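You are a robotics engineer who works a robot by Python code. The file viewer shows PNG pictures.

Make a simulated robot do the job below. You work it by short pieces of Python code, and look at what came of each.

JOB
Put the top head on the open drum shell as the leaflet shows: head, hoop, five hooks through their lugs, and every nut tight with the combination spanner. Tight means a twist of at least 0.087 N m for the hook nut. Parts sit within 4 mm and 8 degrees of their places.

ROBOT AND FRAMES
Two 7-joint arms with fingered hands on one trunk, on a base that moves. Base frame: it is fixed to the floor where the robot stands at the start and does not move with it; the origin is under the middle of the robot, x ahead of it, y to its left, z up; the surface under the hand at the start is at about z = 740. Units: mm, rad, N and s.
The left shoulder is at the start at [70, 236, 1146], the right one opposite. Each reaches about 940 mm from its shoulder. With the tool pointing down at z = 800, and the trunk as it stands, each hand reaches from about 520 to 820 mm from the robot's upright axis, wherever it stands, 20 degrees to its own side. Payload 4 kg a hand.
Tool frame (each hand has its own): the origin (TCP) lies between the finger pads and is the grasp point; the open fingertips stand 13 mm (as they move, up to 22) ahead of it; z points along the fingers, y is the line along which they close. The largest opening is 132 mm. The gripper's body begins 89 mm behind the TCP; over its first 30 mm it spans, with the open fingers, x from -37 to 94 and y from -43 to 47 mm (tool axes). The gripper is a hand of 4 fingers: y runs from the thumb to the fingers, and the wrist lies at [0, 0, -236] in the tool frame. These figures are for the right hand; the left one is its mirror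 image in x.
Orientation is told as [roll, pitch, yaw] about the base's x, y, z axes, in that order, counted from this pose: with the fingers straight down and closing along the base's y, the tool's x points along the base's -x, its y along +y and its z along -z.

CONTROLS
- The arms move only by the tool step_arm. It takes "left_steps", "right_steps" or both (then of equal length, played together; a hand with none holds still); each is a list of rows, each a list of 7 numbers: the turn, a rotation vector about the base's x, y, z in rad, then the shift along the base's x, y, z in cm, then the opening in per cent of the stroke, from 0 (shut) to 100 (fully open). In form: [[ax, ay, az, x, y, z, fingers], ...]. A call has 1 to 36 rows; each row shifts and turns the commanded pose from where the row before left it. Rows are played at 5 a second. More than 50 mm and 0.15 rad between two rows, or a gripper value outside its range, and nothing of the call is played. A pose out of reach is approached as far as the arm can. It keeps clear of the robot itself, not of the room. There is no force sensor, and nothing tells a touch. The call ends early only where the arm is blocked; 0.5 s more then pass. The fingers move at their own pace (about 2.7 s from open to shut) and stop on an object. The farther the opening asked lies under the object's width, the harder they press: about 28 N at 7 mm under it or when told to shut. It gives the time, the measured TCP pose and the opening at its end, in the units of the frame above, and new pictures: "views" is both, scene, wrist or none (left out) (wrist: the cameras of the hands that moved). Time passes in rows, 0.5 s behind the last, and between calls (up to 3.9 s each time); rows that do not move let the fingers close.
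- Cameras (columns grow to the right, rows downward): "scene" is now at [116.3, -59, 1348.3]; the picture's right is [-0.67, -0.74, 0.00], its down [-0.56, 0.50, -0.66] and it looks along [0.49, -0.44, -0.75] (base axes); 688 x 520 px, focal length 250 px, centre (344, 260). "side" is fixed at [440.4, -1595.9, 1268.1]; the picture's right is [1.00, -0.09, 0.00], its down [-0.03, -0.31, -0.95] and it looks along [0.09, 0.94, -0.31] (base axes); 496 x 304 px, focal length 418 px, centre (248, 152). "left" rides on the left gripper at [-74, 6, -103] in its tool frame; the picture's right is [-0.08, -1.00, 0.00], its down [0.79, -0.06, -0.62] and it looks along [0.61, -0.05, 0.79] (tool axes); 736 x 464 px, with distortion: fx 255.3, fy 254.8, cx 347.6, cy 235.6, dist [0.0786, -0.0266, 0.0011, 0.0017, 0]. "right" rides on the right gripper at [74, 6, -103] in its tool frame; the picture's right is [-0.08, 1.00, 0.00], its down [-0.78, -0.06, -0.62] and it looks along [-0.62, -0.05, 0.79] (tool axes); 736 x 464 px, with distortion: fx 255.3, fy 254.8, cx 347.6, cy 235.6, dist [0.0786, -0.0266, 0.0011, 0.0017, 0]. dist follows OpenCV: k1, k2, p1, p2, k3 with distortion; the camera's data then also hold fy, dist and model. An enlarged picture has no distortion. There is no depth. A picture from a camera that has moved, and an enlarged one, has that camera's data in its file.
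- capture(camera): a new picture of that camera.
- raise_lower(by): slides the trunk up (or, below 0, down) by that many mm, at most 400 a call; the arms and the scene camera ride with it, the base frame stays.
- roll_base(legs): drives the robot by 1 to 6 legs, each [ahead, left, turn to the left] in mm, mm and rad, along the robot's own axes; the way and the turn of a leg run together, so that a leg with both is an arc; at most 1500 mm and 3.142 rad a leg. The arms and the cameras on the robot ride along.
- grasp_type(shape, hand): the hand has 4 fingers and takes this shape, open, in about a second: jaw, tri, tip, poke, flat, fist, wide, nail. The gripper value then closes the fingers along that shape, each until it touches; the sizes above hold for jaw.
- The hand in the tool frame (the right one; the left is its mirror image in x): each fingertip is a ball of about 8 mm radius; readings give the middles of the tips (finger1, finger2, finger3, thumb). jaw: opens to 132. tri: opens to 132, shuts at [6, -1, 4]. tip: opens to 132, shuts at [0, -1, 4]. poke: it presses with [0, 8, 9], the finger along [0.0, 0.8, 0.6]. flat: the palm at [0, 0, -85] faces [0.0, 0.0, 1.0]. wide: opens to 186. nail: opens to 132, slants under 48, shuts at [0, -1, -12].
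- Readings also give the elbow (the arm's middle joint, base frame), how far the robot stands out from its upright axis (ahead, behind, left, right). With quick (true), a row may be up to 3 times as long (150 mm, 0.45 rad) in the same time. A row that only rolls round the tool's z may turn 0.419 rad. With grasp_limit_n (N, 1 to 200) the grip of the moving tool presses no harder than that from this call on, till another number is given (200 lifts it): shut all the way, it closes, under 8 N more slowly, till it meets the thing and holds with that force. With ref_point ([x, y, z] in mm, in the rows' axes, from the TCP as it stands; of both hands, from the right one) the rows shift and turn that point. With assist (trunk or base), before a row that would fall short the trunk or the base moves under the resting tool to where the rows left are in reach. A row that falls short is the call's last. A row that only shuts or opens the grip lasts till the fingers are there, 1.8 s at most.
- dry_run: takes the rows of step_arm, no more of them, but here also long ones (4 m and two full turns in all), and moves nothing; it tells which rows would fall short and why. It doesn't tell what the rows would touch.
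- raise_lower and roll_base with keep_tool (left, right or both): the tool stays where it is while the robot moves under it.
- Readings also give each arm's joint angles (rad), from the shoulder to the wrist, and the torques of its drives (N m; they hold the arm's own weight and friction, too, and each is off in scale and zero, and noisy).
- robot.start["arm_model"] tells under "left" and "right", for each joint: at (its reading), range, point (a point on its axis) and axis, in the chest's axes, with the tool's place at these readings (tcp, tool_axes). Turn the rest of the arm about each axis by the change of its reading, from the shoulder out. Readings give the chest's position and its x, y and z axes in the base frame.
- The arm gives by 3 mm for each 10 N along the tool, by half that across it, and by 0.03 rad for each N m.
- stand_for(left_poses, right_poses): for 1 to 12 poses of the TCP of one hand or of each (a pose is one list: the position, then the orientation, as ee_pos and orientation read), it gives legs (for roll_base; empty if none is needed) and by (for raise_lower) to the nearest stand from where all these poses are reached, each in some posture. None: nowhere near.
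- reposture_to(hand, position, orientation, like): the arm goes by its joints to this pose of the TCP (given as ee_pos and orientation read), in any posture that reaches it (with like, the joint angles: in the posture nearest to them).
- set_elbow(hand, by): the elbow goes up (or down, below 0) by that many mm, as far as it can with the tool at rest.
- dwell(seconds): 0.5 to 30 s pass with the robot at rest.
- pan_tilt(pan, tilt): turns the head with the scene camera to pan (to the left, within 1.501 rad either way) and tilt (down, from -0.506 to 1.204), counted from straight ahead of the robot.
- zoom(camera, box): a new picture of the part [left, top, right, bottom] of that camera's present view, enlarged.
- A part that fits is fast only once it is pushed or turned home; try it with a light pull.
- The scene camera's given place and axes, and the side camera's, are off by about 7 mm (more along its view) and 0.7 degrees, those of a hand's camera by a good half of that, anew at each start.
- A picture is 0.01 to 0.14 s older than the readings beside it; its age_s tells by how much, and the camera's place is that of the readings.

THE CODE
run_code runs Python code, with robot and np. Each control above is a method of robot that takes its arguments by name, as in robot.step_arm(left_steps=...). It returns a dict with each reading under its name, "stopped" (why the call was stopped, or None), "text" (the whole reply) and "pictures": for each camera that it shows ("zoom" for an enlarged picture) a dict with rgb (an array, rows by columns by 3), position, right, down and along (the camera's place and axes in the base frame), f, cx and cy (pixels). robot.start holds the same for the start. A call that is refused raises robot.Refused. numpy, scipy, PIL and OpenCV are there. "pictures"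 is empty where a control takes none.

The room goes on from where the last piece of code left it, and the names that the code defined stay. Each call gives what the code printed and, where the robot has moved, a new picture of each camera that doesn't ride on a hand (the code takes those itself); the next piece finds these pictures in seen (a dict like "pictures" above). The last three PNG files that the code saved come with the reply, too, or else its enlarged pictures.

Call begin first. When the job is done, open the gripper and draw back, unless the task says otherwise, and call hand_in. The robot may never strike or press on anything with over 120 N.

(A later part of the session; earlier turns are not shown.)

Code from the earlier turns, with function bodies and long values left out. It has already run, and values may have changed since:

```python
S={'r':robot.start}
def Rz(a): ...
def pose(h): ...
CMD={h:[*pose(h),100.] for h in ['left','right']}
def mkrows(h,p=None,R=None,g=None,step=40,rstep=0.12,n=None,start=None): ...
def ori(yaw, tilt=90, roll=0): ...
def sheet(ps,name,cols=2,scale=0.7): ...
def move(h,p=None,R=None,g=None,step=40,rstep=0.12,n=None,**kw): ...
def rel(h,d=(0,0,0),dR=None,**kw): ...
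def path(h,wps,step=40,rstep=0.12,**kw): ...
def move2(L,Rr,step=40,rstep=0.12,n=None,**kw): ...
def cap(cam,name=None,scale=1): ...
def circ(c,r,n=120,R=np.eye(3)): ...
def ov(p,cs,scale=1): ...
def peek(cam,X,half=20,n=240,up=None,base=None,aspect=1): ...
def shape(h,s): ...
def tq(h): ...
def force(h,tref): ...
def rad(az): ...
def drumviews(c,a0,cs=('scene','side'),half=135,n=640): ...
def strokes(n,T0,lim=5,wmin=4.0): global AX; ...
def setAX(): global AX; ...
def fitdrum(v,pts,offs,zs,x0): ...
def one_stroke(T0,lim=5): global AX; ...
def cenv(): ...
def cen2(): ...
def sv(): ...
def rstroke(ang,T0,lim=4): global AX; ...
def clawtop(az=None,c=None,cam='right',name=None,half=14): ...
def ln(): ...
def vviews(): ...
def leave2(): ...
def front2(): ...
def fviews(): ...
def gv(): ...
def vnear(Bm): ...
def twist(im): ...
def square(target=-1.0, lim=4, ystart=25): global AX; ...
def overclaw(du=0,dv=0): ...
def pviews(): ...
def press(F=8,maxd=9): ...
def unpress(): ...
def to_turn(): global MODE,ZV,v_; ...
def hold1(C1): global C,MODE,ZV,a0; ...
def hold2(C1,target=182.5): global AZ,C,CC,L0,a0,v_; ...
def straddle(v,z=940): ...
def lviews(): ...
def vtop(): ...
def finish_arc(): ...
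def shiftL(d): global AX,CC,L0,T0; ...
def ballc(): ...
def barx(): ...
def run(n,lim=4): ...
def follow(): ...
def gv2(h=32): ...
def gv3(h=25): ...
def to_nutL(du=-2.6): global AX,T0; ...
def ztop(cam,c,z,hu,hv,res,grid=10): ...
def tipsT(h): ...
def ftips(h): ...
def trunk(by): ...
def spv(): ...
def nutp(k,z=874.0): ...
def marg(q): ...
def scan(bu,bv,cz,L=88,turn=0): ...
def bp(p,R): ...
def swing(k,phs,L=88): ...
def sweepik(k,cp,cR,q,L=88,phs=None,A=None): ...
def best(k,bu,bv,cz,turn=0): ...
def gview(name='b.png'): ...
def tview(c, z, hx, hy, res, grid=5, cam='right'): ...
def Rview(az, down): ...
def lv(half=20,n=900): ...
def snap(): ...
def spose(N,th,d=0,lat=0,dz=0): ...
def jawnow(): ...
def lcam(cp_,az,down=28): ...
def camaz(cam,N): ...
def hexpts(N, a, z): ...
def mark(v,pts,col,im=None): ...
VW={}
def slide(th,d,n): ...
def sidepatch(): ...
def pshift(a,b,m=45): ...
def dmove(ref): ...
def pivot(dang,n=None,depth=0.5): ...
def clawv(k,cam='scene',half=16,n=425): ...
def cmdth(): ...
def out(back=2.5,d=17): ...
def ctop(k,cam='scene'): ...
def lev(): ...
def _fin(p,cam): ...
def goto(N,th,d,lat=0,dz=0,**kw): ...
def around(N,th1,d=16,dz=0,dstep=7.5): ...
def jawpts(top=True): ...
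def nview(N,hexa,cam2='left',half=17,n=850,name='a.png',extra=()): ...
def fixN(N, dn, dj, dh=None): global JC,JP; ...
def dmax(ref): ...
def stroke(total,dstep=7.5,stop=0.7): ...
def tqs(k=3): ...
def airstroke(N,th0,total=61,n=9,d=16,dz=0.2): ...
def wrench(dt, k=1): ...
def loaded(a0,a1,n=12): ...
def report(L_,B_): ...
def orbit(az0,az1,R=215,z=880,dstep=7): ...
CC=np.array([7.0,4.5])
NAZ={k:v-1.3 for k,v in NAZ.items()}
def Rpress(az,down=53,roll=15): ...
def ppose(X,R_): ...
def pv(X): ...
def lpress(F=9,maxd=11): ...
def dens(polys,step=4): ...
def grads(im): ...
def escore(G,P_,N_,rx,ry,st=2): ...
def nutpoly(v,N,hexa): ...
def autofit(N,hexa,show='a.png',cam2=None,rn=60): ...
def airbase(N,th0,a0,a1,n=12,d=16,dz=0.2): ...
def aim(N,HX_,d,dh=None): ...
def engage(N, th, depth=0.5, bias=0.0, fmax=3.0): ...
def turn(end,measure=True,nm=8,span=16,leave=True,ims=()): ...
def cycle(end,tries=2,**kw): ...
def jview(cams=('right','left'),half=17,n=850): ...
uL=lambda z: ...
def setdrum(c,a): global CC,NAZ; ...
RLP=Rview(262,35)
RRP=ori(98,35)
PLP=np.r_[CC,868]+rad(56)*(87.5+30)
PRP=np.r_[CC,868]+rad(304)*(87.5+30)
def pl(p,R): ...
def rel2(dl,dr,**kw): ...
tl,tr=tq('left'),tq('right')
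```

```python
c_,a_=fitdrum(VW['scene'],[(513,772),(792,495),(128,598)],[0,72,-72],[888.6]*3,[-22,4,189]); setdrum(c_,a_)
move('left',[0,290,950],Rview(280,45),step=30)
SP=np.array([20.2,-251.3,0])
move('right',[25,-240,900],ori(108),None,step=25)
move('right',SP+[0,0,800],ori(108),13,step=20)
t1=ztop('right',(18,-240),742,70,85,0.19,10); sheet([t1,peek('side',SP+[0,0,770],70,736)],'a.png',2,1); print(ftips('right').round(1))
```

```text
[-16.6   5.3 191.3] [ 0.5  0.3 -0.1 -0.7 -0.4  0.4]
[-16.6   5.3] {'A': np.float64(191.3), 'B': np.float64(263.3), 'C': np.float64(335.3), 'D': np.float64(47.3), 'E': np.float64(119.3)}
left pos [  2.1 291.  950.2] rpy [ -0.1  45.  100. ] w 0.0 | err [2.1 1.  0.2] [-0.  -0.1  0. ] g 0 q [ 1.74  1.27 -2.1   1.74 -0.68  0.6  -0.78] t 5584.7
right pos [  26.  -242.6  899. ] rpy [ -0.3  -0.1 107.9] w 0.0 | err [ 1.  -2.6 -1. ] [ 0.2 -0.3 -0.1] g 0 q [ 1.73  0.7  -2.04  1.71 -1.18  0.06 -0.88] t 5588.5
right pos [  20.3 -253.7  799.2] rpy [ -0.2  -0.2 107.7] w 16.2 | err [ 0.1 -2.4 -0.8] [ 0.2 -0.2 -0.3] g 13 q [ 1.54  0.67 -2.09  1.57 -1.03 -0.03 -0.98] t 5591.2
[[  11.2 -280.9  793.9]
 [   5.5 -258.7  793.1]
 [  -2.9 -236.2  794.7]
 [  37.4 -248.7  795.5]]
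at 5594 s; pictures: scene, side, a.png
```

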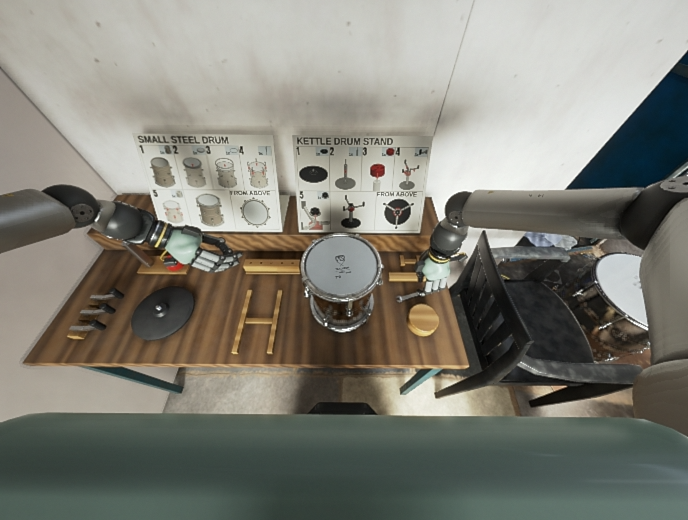

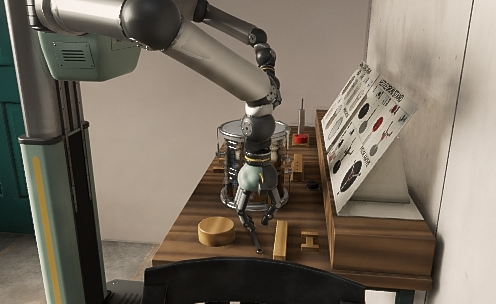

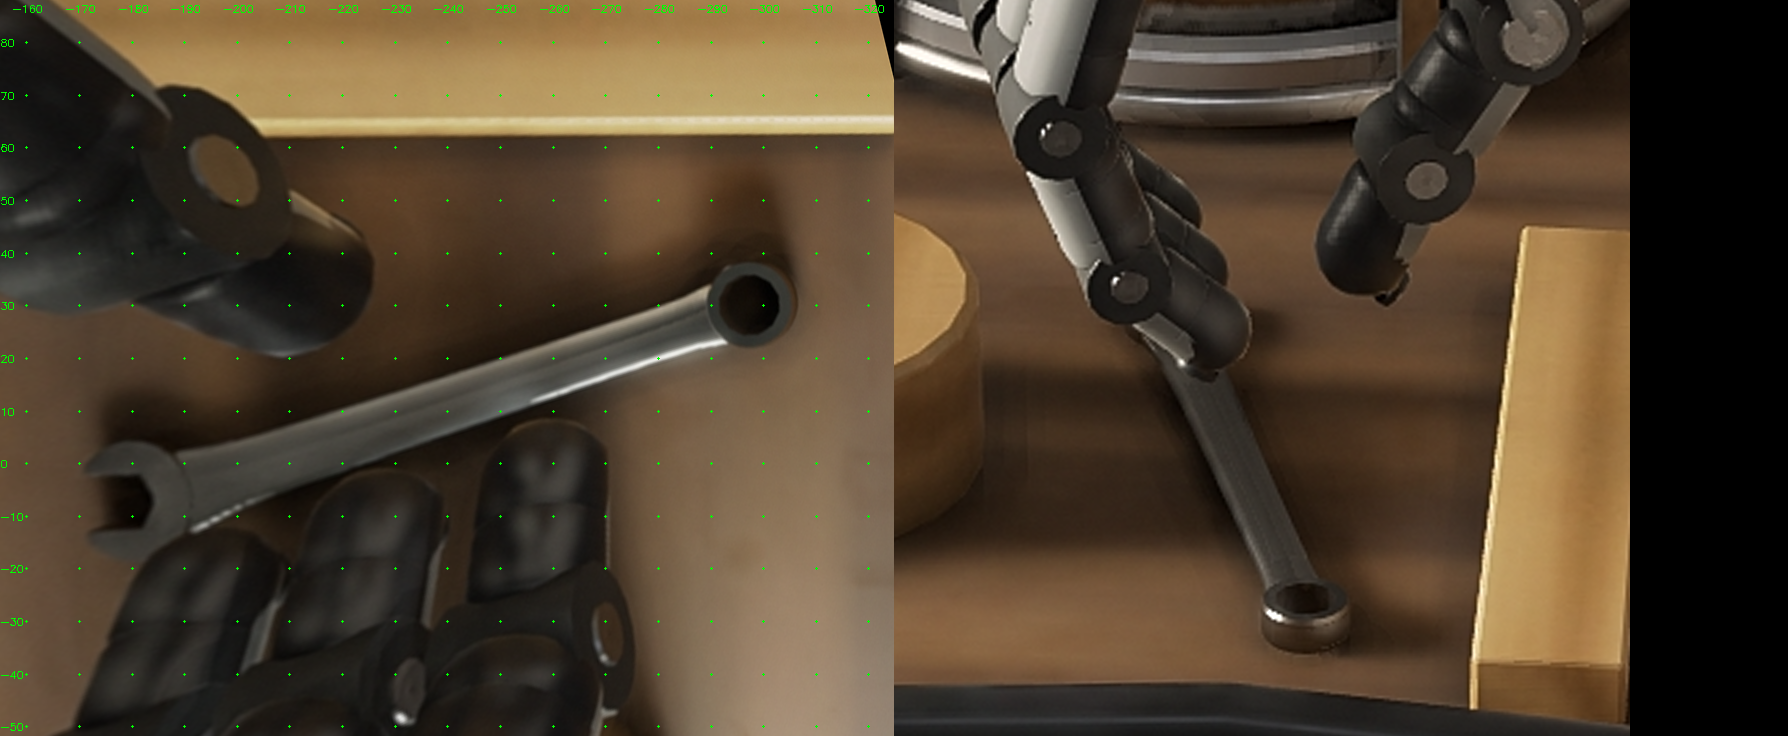

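```python
def tdown(h,zmin,F=2.5,E=0.9):
    t1=tq(h); e0=pose(h)[0][2]-CMD[h][0][2]
    while CMD[h][0][2]-1>=zmin:
        rel(h,[0,0,-1],n=1,q=True); f=force(h,t1); dz=pose(h)[0][2]-CMD[h][0][2]-e0; print('%.1f %.1f f%.1f'%(CMD[h][0][2],pose(h)[0][2],f[2]),end=' | ')
        if f[2]>F and dz>E: break
    print()
SP=np.array([15.7,-251.3,0]); move('right',SP+[0,0,775],ori(107.3),13,step=10)
move('right',SP+[0,0,757],None,step=5); tdown('right',749)
sheet([peek('right',SP+[0,-2,745],35,800),peek('side',SP+[0,0,765],70,800)],'a.png',2,1)
```

```text
right pos [  16.3 -254.1  773.6] rpy [  0.    0.  107.4] w 16.2 | err [ 0.6 -2.8 -1.4] [0.  0.  0.1] g 13 q [ 1.49  0.65 -2.1   1.54 -0.99 -0.05 -0.98] t 5598.4
right pos [  15.6 -254.7  755.8] rpy [  0.1   0.  107.4] w 16.2 | err [-0.1 -3.4 -1.2] [-0.   0.1  0.1] g 13 q [ 1.46  0.63 -2.12  1.5  -0.95 -0.05 -0.99] t 5600.3
756.0 755.5 f1.6 | 755.0 755.3 f3.0 |
at 5606 s; pictures: scene, side, a.png
```

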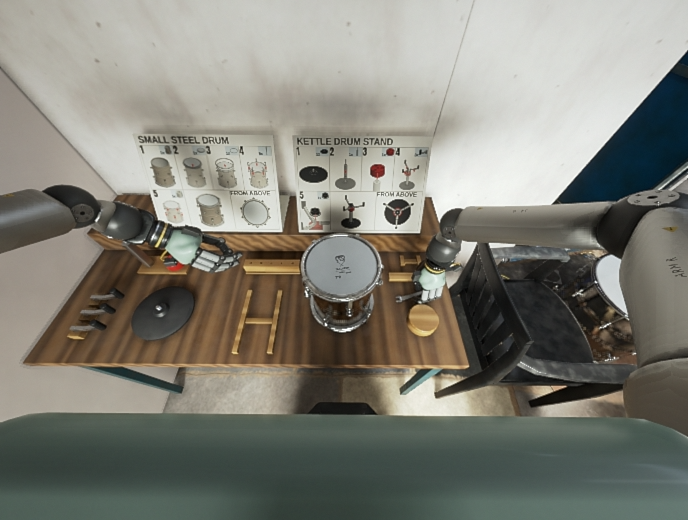

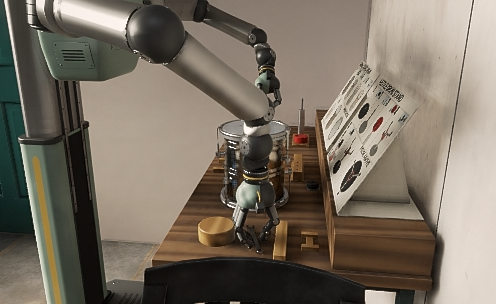

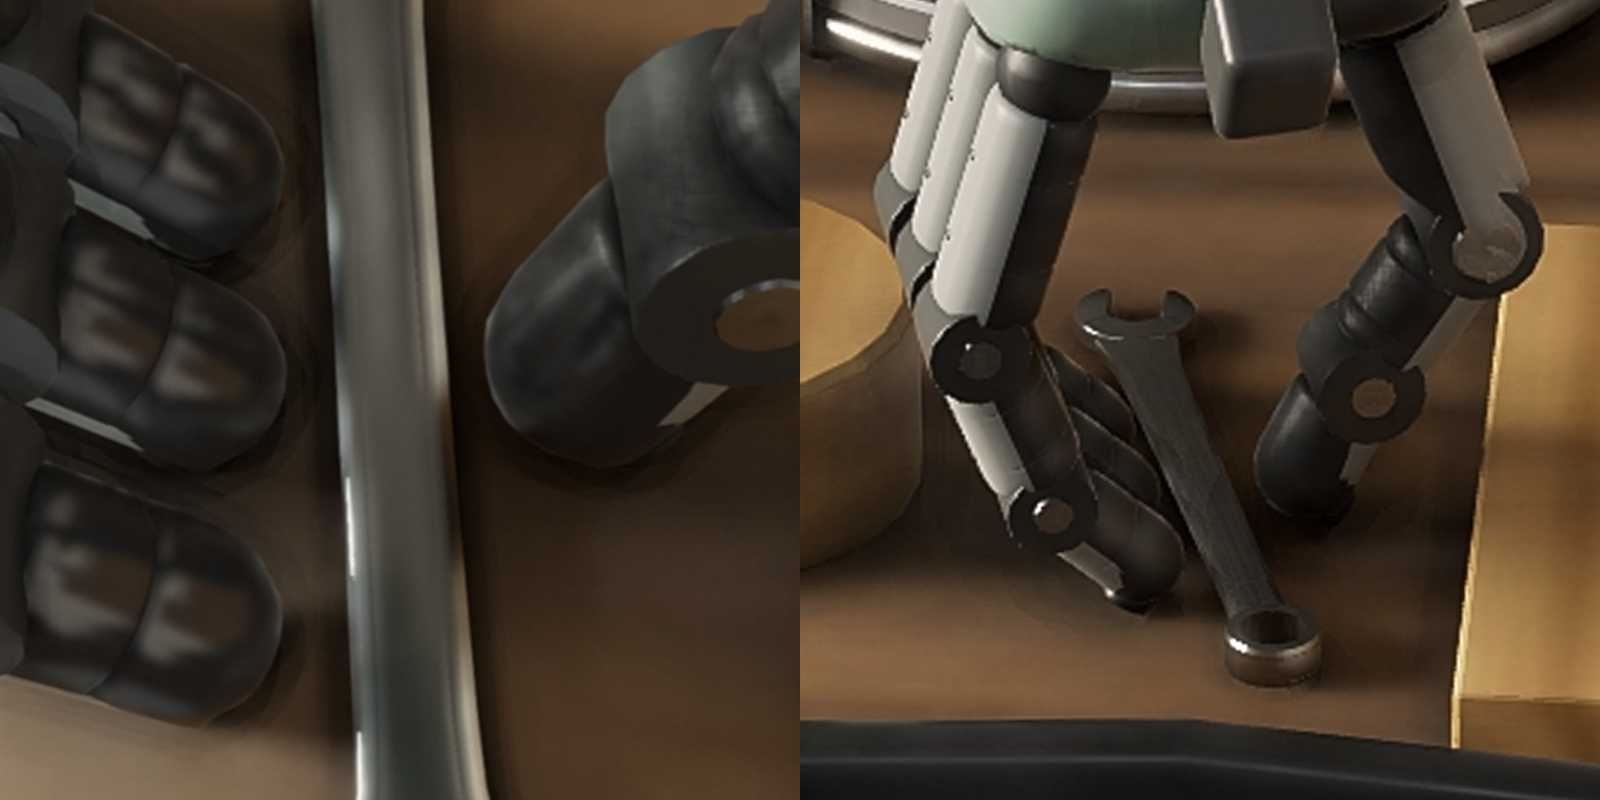

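```python
tdown('right',752.9)
rel('right',[0,0,0.6],n=1,q=True)
move('right',g=0,n=6,grasp_limit_n=4)
a=[peek('side',SP+[0,0,765],70,800)]
move('right',[22,-272.5,CMD['right'][0][2]],ori(130),n=12)
p_=pose('right')[0]
a+=[peek('side',p_+[0,0,10],70,800)]
move('right',g=14,n=3); rel('right',[0,0,70],step=15)
a+=[ztop('right',(10,-262),742,75,80,0.2,10)]
sheet(a,'a.png',2,1)
```

```text
754.0 755.1 f2.9 | 753.0 754.1 f3.7 | 
right pos [  17.7 -253.6  755.7] rpy [ -0.3  -0.2 107.2] w 0.5 | err [ 2.  -2.3  2.1] [ 0.2 -0.2 -0.1] g 0 q [ 1.46  0.63 -2.12  1.49 -0.94 -0.05 -1.  ] t 5613.6
right pos [  23.1 -272.1  755.9] rpy [ -0.4   0.2 129.8] w 0.0 | err [1.1 0.4 2.3] [ 0.1 -0.4 -0.2] g 0 q [ 1.49  0.64 -2.17  1.48 -0.91 -0.01 -1.41] t 5618.6
right pos [  22.8 -274.4  753.8] rpy [ -0.4   0.1 130. ] w 18.9 | err [ 0.8 -1.9  0.2] [ 0.2 -0.3  0. ] g 14 q [ 1.49  0.64 -2.17  1.47 -0.91 -0.01 -1.42] t 5622.5
right pos [  22.2 -274.4  822.2] rpy [ -0.4   0.1 130. ] w 18.5 | err [ 0.2 -1.9 -1.4] [ 0.2 -0.3 -0. ] g 14 q [ 1.62  0.72 -2.13  1.61 -1.03  0.01 -1.38] t 5624.7
at 5626 s; pictures: scene, side, a.png
```

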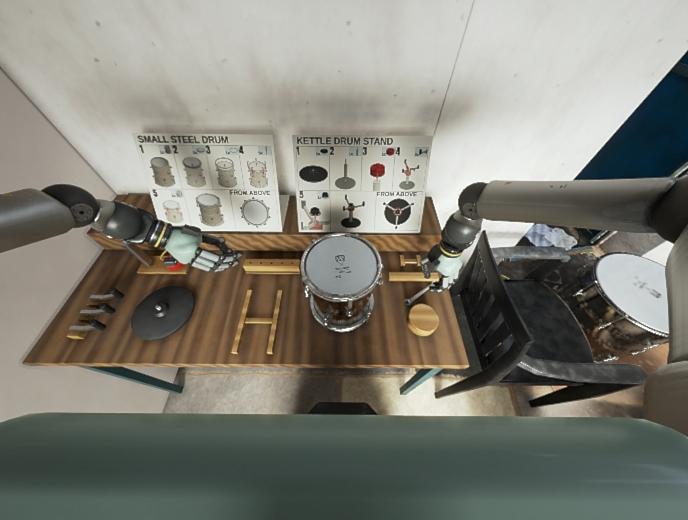

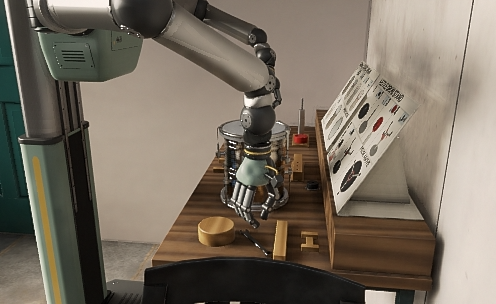

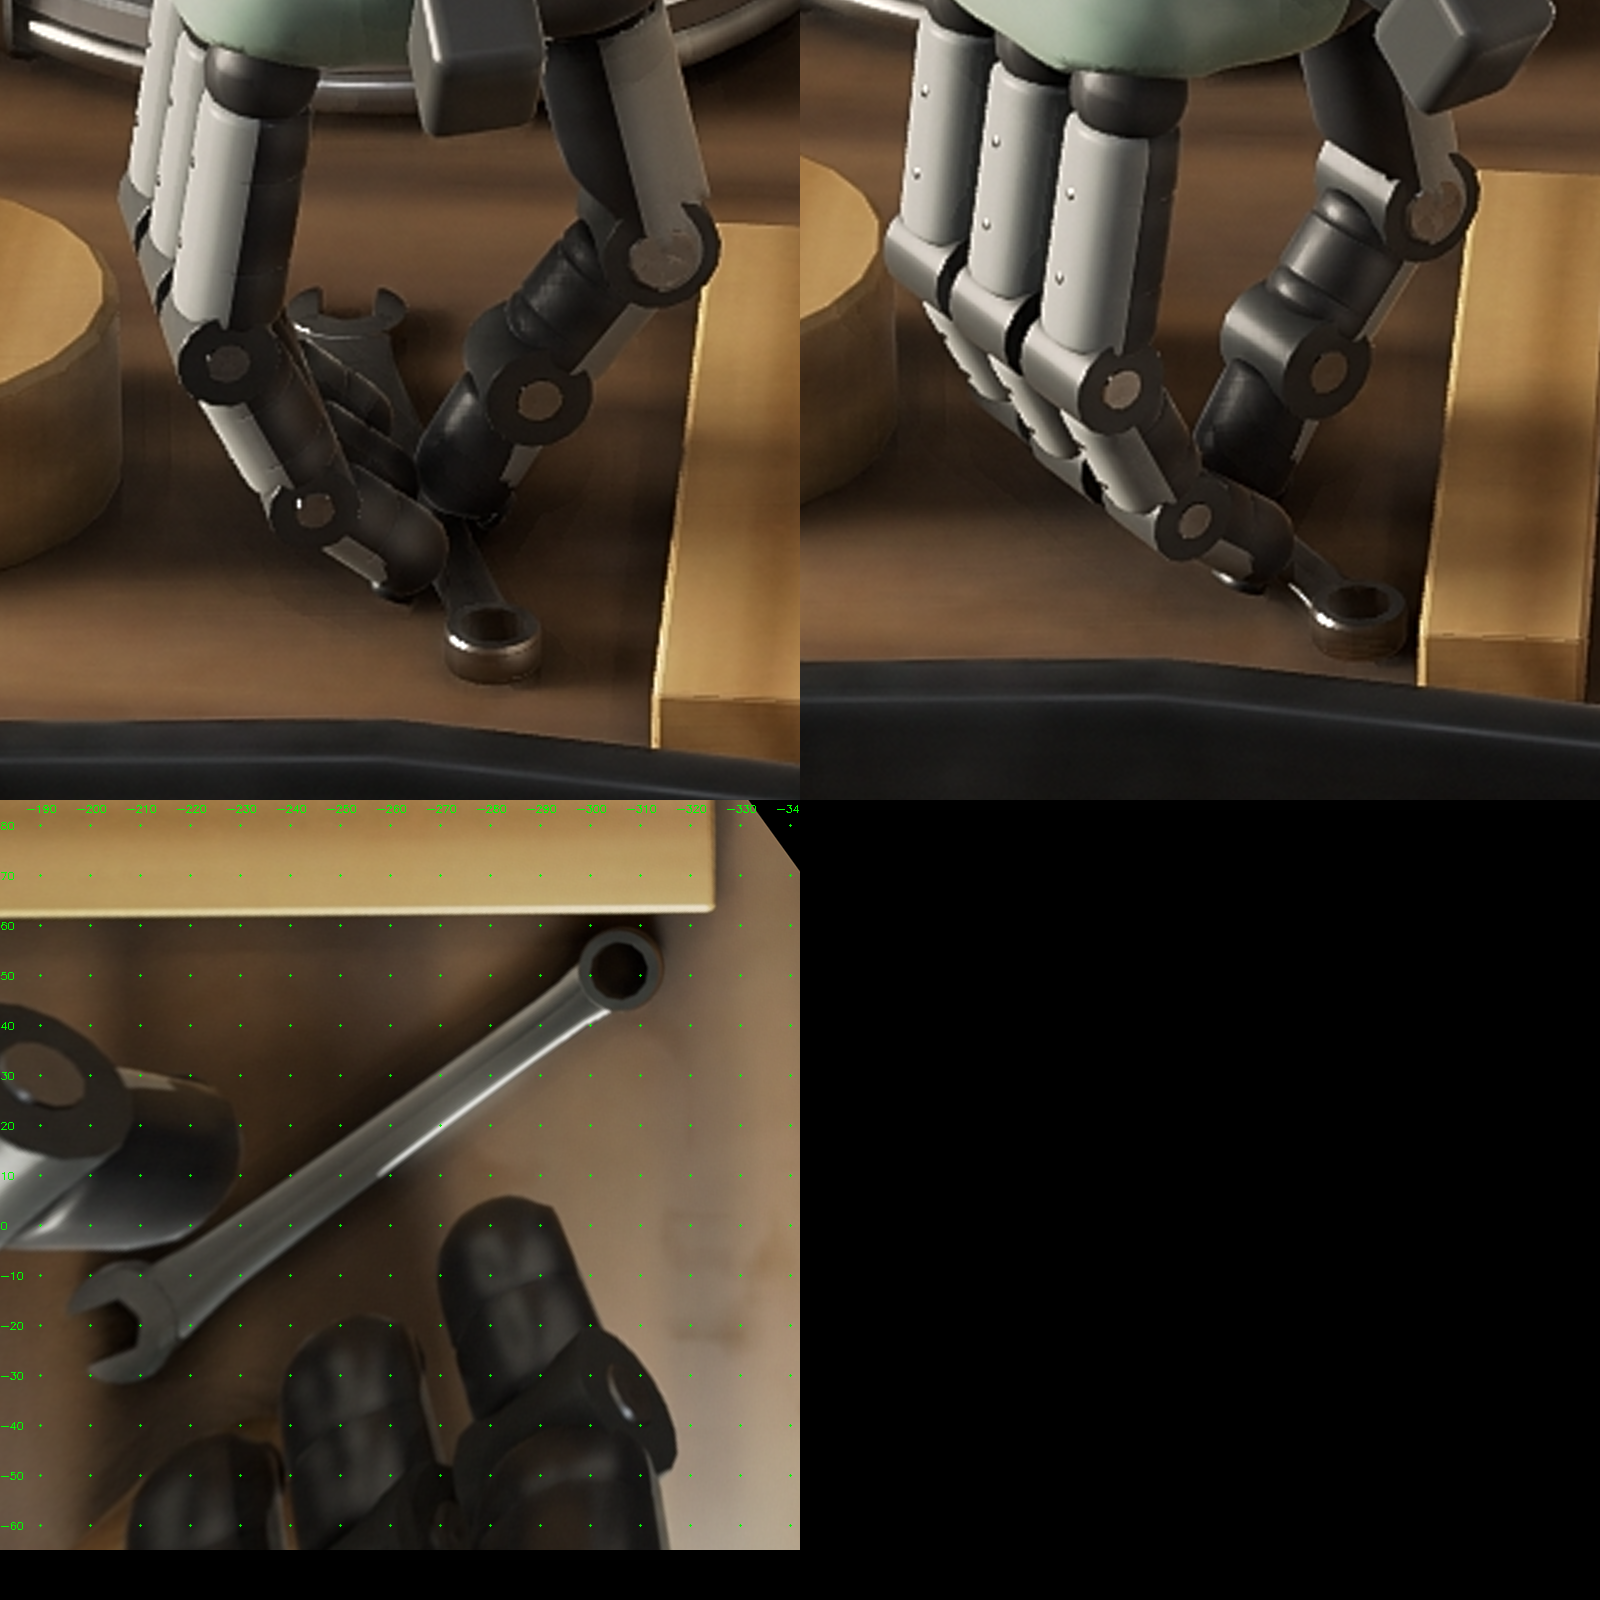

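```python
move('right',[20.5,-264,770],ori(125.3),13,step=15)
move('right',[20.5,-264,753.6],None,step=4)
move('right',g=0,n=5,grasp_limit_n=4)
move('right',[16.5,-281,753.6],ori(133),n=10)
move('right',g=14,n=3); rel('right',[0,0,70],step=15)
sheet([ztop('right',(-10,-272),742,95,80,0.2,10),ztop('scene',(-10,-272),742,95,80,0.2,10)],'a.png',2,1)
```

```text
right pos [  20.9 -266.2  769.6] rpy [ -0.2   0.1 125.5] w 17.5 | err [ 0.4 -2.2 -0.4] [ 0.1 -0.2  0.2] g 13 q [ 1.5   0.65 -2.13  1.51 -0.96 -0.03 -1.32] t 5629.9
right pos [  21.1 -265.8  754. ] rpy [ -0.2   0.1 125.5] w 17.6 | err [ 0.6 -1.8  0.4] [ 0.1 -0.2  0.2] g 13 q [ 1.47  0.64 -2.13  1.48 -0.93 -0.03 -1.34] t 5632.0
right pos [  22.8 -265.   754.5] rpy [ -0.6   0.1 125.5] w 2.7 | err [ 2.3 -1.   0.9] [ 0.3 -0.5  0.2] g 0 q [ 1.47  0.64 -2.13  1.48 -0.93 -0.04 -1.34] t 5634.4
right pos [  18.9 -281.5  754.9] rpy [ -0.1  -0.2 132.8] w 2.9 | err [ 2.4 -0.5  1.3] [ 0.2  0.1 -0.2] g 0 q [ 1.48  0.67 -2.17  1.48 -0.91 -0.02 -1.48] t 5637.5
right pos [  15.7 -284.1  754.4] rpy [  0.1  -0.1 132.9] w 18.7 | err [-0.8 -3.1  0.8] [-0.   0.1 -0.1] g 14 q [ 1.48  0.67 -2.17  1.48 -0.92 -0.01 -1.48] t 5640.0
right pos [  16.1 -284.1  821.4] rpy [  0.   -0.1 132.9] w 17.3 | err [-0.4 -3.1 -2.2] [ 0.1  0.1 -0.1] g 14 q [ 1.61  0.74 -2.13  1.62 -1.04  0.   -1.44] t 5642.2
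at 5645 s; pictures: scene, side, a.png
```

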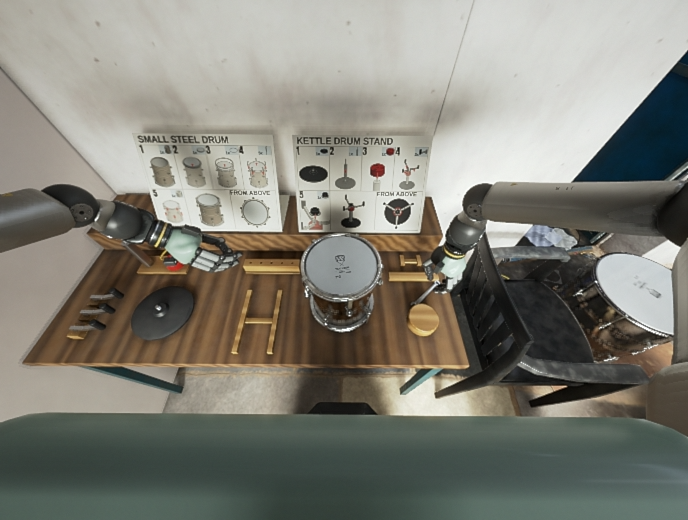

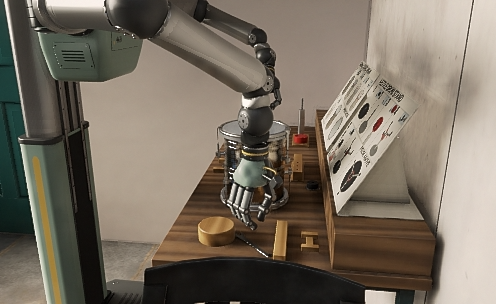

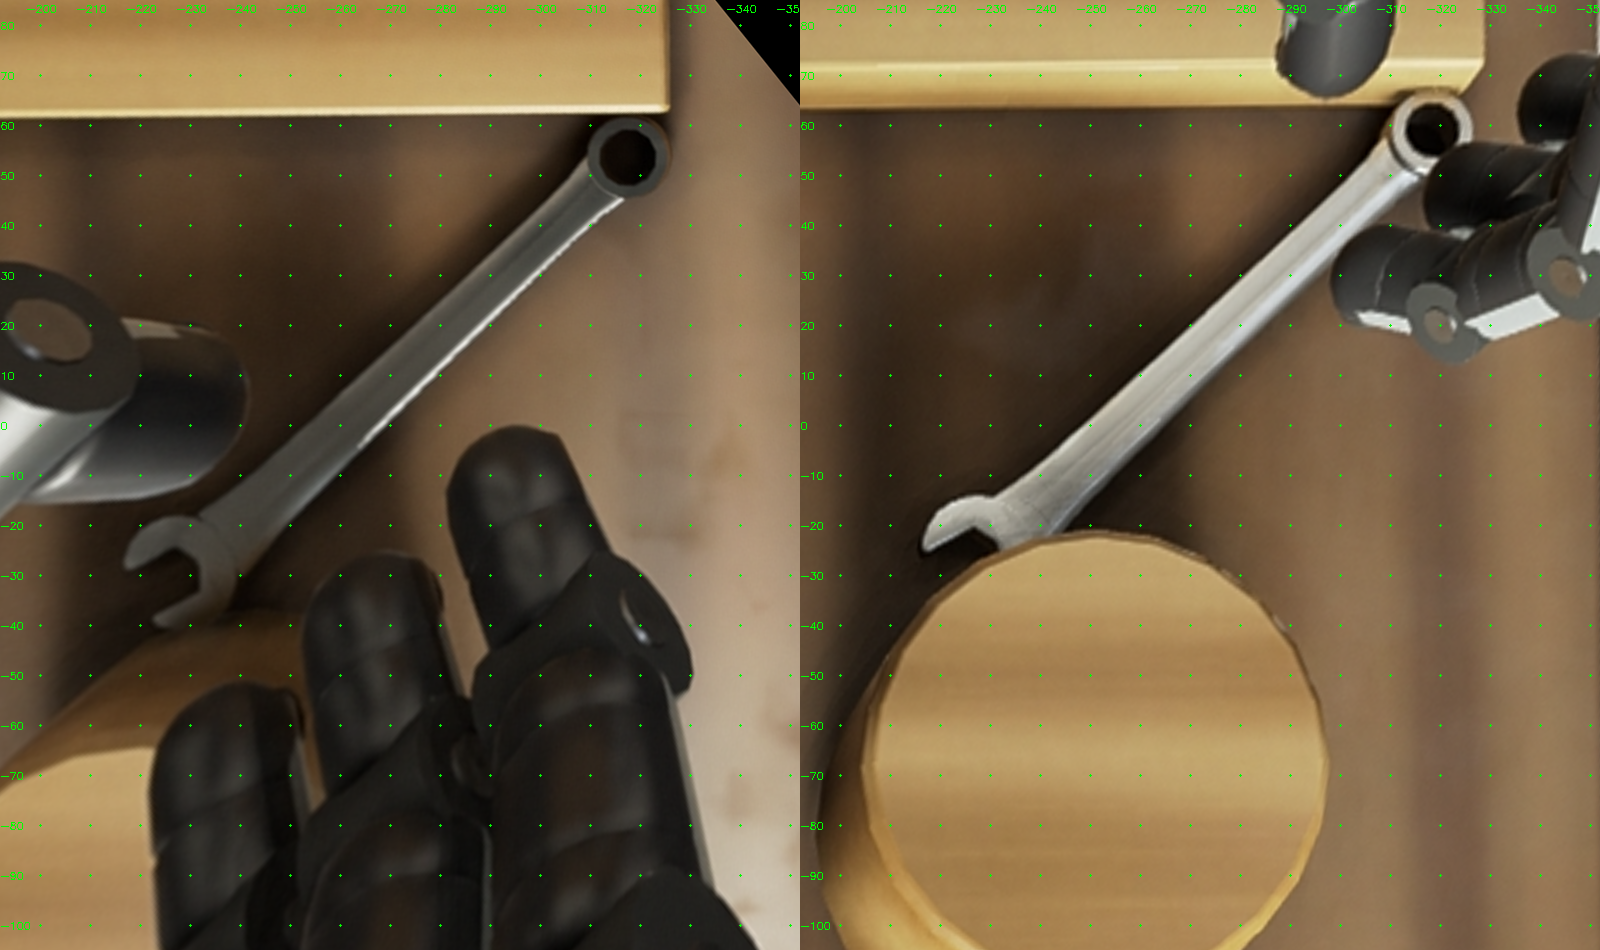

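```python
move('right',[30,-230,900],ori(105,70),0,step=25)
PRP=np.array([59.5,-81.5,868]); move('right',PRP-RRP[:,2]*75+[8,0,0],RRP,step=25)
move('right',PRP+[6,-5,0],RRP,step=12)
h='right'; t_=ftips(h); print(h,[(round(float(np.hypot(*(x_[:2]-CC))),1),round(float(np.degrees(np.arctan2(*(x_[:2]-CC)[::-1])))),round(x_[2])) for x_ in t_])
tr=tq('right'); rel('right',[-8,6,0],step=3,q=True); rel('right',[-15,3,0],step=2); print(force('right',tr).round(1))
rel('right',rad(-50)*25,step=8,q=True); rel('right',[0,-70,30],step=25,q=True)
move('right',[10,-280,880],ori(132.6),step=25)
shape('right','nail'); move('right',g=17)
VW['scene']=peek('scene',[-28,8,900],135,900)
sheet([VW['scene'],peek('side',[-28,8,880],135,900)],'a.png',2,1)
```

```text
right pos [  29.2 -233.7  897. ] rpy [ -0.3 -20.  104.9] w 0.0 | err [-0.8 -3.7 -3. ] [ 0.1 -0.3 -0.2] g 0 q [ 1.63  0.83 -1.94  1.58 -1.07  0.34 -1.05] t 5649.2
right pos [  76.5 -146.6  908.4] rpy [  0.1 -55.   97.8] w 0.0 | err [ 0.4 -4.3 -2.6] [-0.   0.1 -0.1] g 0 q [ 1.35  0.75 -1.74  1.22 -0.8   0.84 -1.05] t 5651.7
right pos [ 64.4 -89.3 865.3] rpy [  0.1 -55.   97.8] w 0.0 | err [-1.1 -2.8 -2.7] [-0.   0.1 -0.1] g 0 q [ 1.24  0.67 -1.7   1.22 -0.72  0.74 -1.01] t 5654.1
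right [(130.7, -54, 844), (117.2, -50, 862), (106.5, -47, 882), (126.4, -46, 863)]
right pos [ 42.5 -83.5 864.9] rpy [  0.1 -55.1  97.5] w 0.0 | err [-0.  -6.  -3.1] [ 0.1  0.1 -0.4] g 0 q [ 1.21  0.72 -1.66  1.34 -0.7   0.66 -0.98] t 5658.8
[ 1.2 -3.9 -0.5]
right pos [   9.8 -283.   878.5] rpy [ -0.2   0.  132.4] w 0.0 | err [-0.2 -3.  -1.5] [ 0.1 -0.1 -0.2] g 0 q [ 1.77  0.79 -2.14  1.75 -1.12  0.06 -1.37] t 5666.6
right pos [  11.  -282.6  879.3] rpy [ -0.2  -0.1 132.4] w 23.6 | err [ 1.  -2.6 -0.7] [ 0.2 -0.  -0.2] g 17 q [ 1.77  0.78 -2.14  1.75 -1.12  0.07 -1.37] t 5671.8
at 5675 s; pictures: scene, side, a.png
```

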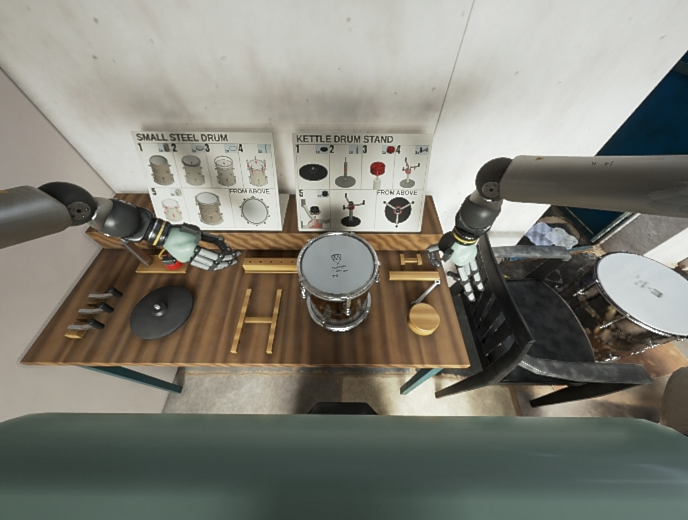

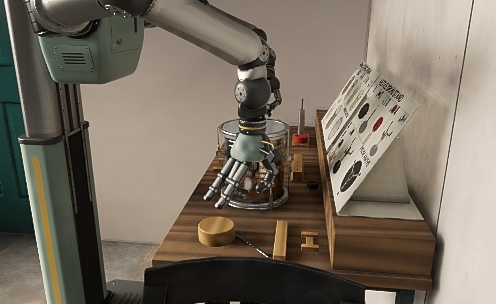

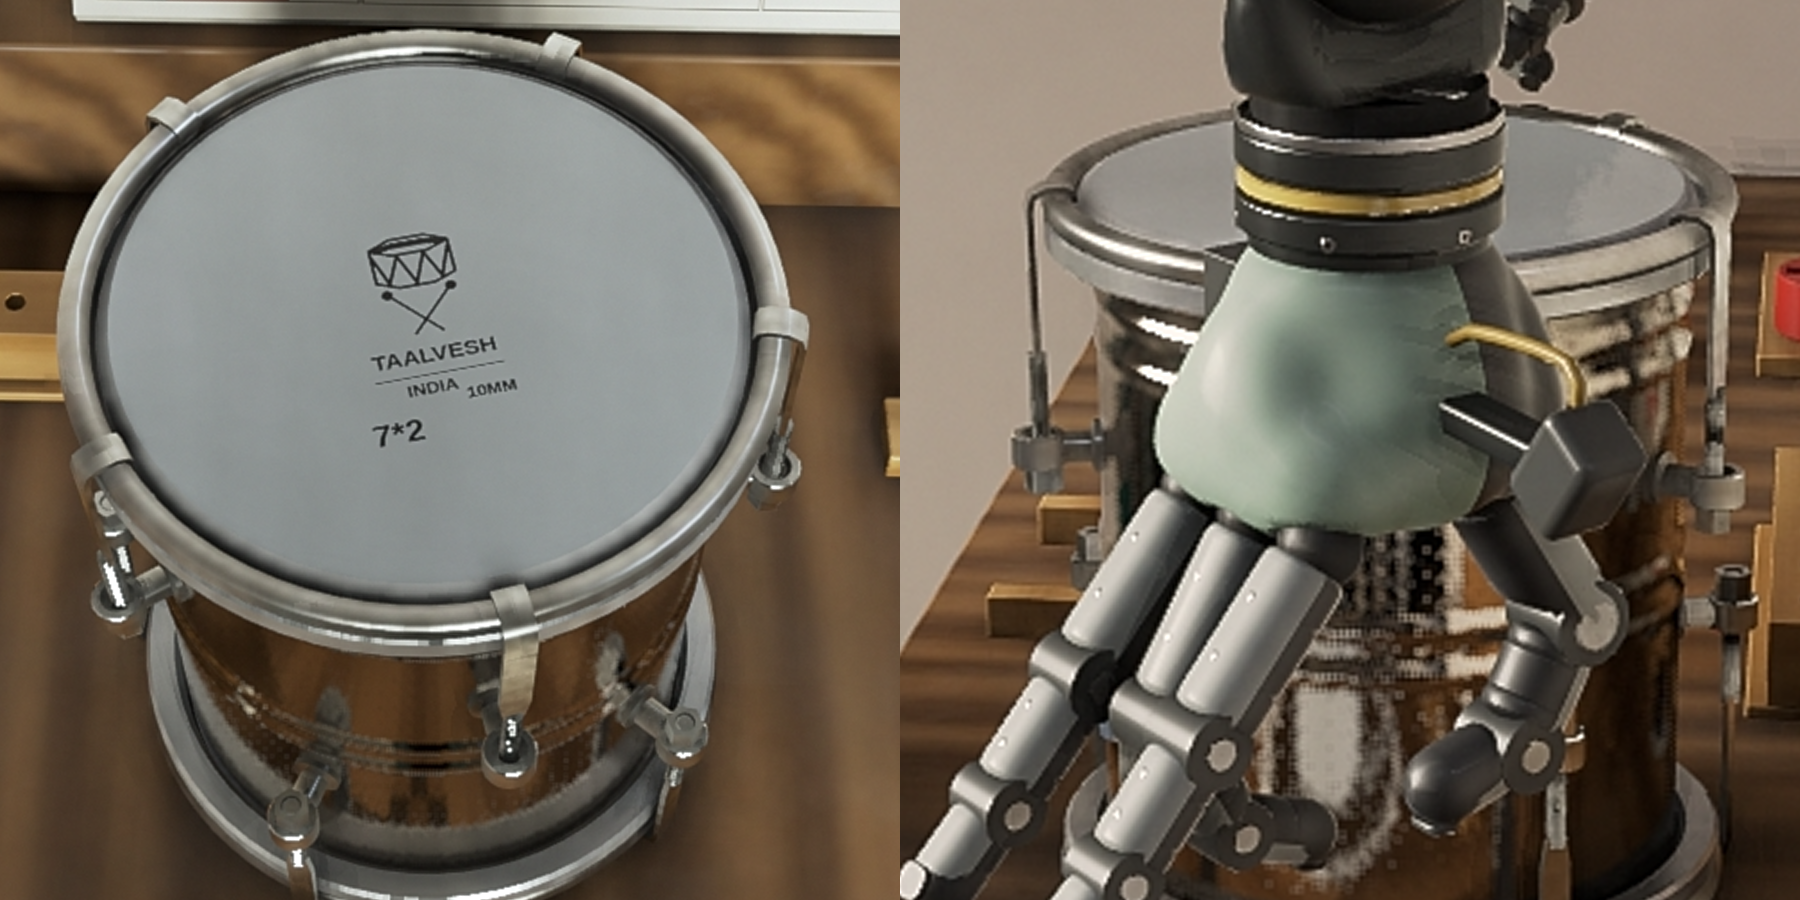

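```python
c_,a_=fitdrum(VW['scene'],[(509,752),(773,468),(117,598)],[0,72,-72],[888.6]*3,[-22,4,189]); setdrum(c_,a_)
print(nutp('C'),nutp('D'),'ring end u at d=13:',nutp('C')[0]+144,'leaflet',uL(870))
for X_ in ([207,-262,832],[195,-200,828]): pass
v=peek('side',[215,-40,860],60,900); sheet([ov(v,[np.array([[uL(z),-40,z] for z in range(832,900,4)]),np.array([[uL(z),-259,z] for z in range(832,900,4)])])],'a.png',1,1)
```

```text
[-18.1  15.2 194.6] [-0.1  0.1  0.2 -0.5 -0.1  0.4]
[-18.1  15.2] {'A': np.float64(194.6), 'B': np.float64(266.6), 'C': np.float64(338.6), 'D': np.float64(50.6), 'E': np.float64(122.6)}
[ 80.867 -23.644 874.   ] [ 49.446  97.304 874.   ] ring end u at d=13: 224.86682817975168 leaflet 227.8037047568579
at 5678 s; pictures: a.png
```

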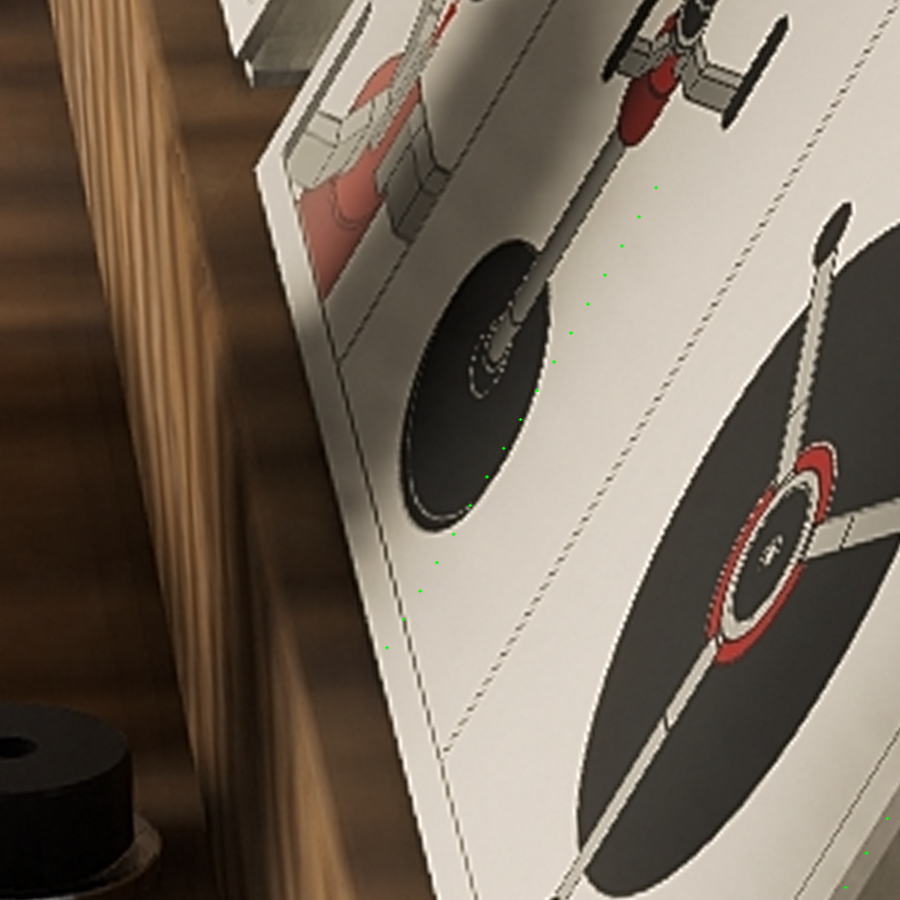

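```python
shape('right','jaw'); move('right',g=0)
RBP=ori(92,38)@Rz(-90); print(RBP.round(2))
LB=nutp('B',884.0); f3=np.array(S['r']['right_fingertips'])[2]; print(f3)
PB=LB+[7.75+8+7,1,1]-RBP@f3
rows,st=mkrows('right',[30,-240,920],ori(100,60)@Rz(-45)); r2,st=mkrows('right',PB-RBP[:,2]*70,RBP,start=st); r3,st=mkrows('right',PB,RBP,start=st)
print(robot.dry_run(right_steps=rows+r2+r3)['text'][:300])
path('right',[([30,-240,920],ori(100,60)@Rz(-45)),(PB-RBP[:,2]*70,RBP)],step=25)
move('right',PB-RBP[:,2]*10,RBP,step=12)
print(ftips('right').round(1),LB)
sheet([ov(peek(c,LB+[15,0,0],60,660),[circ(LB+[0,0,4.6],7.75,16),ftips('right')]) for c in ('scene','side','right')],'a.png',3,1)
```

```text
right pos [  11.  -282.6  879.4] rpy [ -0.2  -0.1 132.4] w 0.0 | err [ 1.  -2.6 -0.6] [ 0.2 -0.  -0.2] g 0 q [ 1.77  0.78 -2.14  1.75 -1.12  0.07 -1.37] t 5687.0
[[ 1.    0.02 -0.03]
 [ 0.03 -0.62  0.79]
 [-0.   -0.79 -0.62]]
[-22.9   3.6   5.7]
every row is in reach
right fingertips at the last pose, as now bent (base frame): [[613.0, -547.0, 886.0], [591.0, -544.0, 881.0], [568.0, -539.0, 886.0], [592.0, -538.0, 894.0]]
right pos [  24.5 -149.5  933. ] rpy [ -52.1   -0.1 -177.7] w 0.0 | err [ 1.4 -3.  -1.4] [0.1 0.1 0.3] g 0 q [ 1.55  0.96 -2.    1.64 -0.49  0.66 -2.3 ] t 5691.1
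right pos [  23.1 -102.8  895.8] rpy [ -52.3   -0.2 -177.8] w 0.0 | err [ 1.5 -3.6 -1.7] [0.2 0.2 0.2] g 0 q [ 1.46  0.86 -2.    1.61 -0.4   0.57 -2.26] t 5693.4
[[  45.8 -100.6  892. ]
 [  23.  -102.2  887. ]
 [  -0.3 -101.9  891.9]
 [  22.   -96.   899.7]] [-24.452 -90.903 884.   ]
at 5698 s; pictures: scene, side, a.png
```

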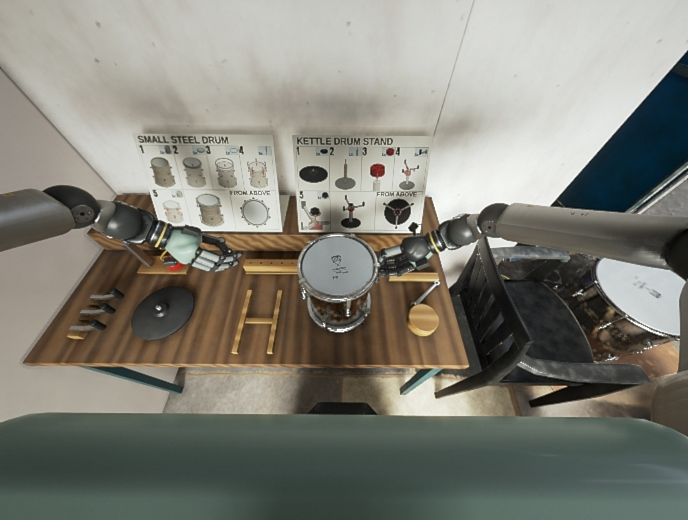

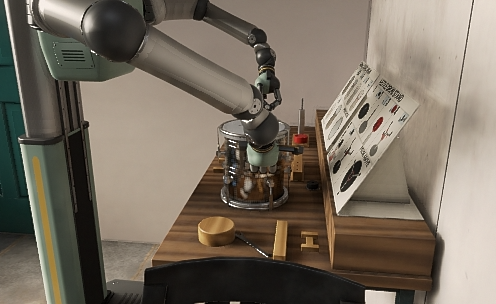

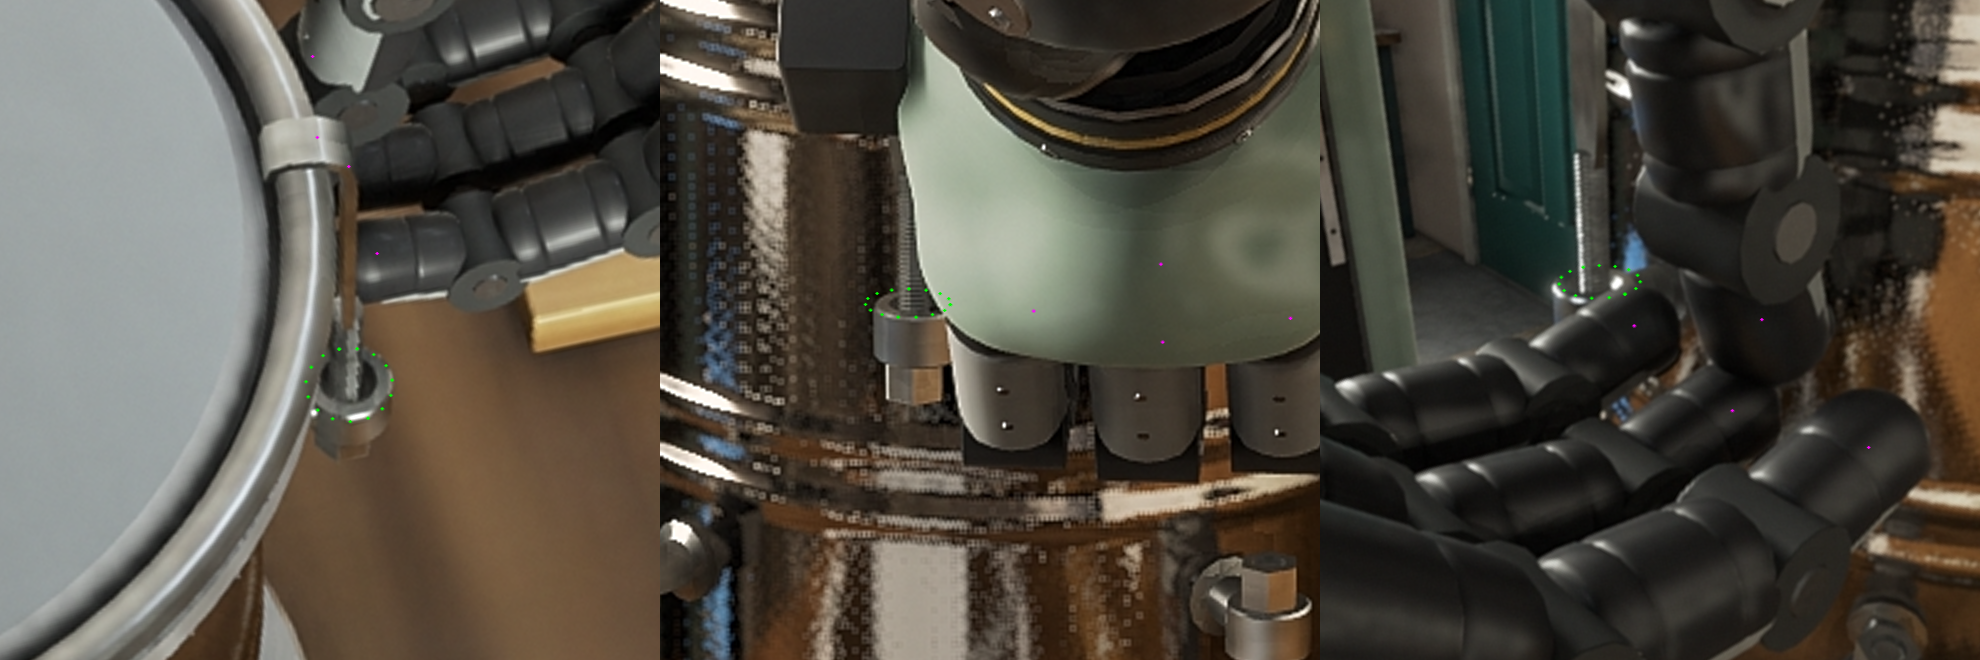

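```python
rel('right',[0,12.5,-8.5],step=5); tr=tq('right'); print(ftips('right').round(1))
rel('right',[-32,1,0],step=2); print(force('right',tr).round(1))
rel('right',[8,-8,2],step=6,q=True); rel('right',-RBP[:,2]*70,step=20,q=True)
path('right',[([20,-250,920],ori(110,65)@Rz(-45)),([10,-280,880],ori(132.6))],step=25)
shape('right','nail'); move('right',g=17)
VW['scene']=peek('scene',[-28,14,900],135,900)
sheet([VW['scene'],peek('side',[-28,14,880],135,900)],'a.png',2,1)
```

```text
right pos [ 22.3 -90.1 887.2] rpy [ -52.3   -0.2 -177.8] w 0.0 | err [ 0.8 -3.3 -1.8] [0.2 0.2 0.2] g 0 q [ 1.43  0.83 -1.99  1.6  -0.39  0.55 -2.26] t 5701.5
[[ 45.  -87.8 883.4]
 [ 22.3 -89.4 878.4]
 [ -1.  -89.1 883.3]
 [ 21.3 -83.2 891.1]]
right pos [ -9.7 -89.1 886.5] rpy [ -52.3   -0.2 -177.8] w 0.0 | err [ 0.8 -3.3 -2.5] [0.2 0.2 0.2] g 0 q [ 1.43  0.89 -2.    1.72 -0.38  0.48 -2.26] t 5706.2
[ 1.4 -3.   0.4]
right pos [  11.2 -281.8  879.4] rpy [ -0.2  -0.3 132.4] w 0.0 | err [ 1.2 -1.8 -0.6] [ 0.4  0.1 -0.2] g 0 q [ 1.77  0.78 -2.15  1.74 -1.11  0.07 -1.37] t 5712.9
right pos [  11.  -282.2  879.5] rpy [ -0.2  -0.3 132.4] w 22.7 | err [ 1.  -2.2 -0.5] [ 0.4  0.1 -0.2] g 17 q [ 1.77  0.78 -2.15  1.74 -1.11  0.07 -1.37] t 5718.2
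at 5721 s; pictures: scene, side, a.png
```

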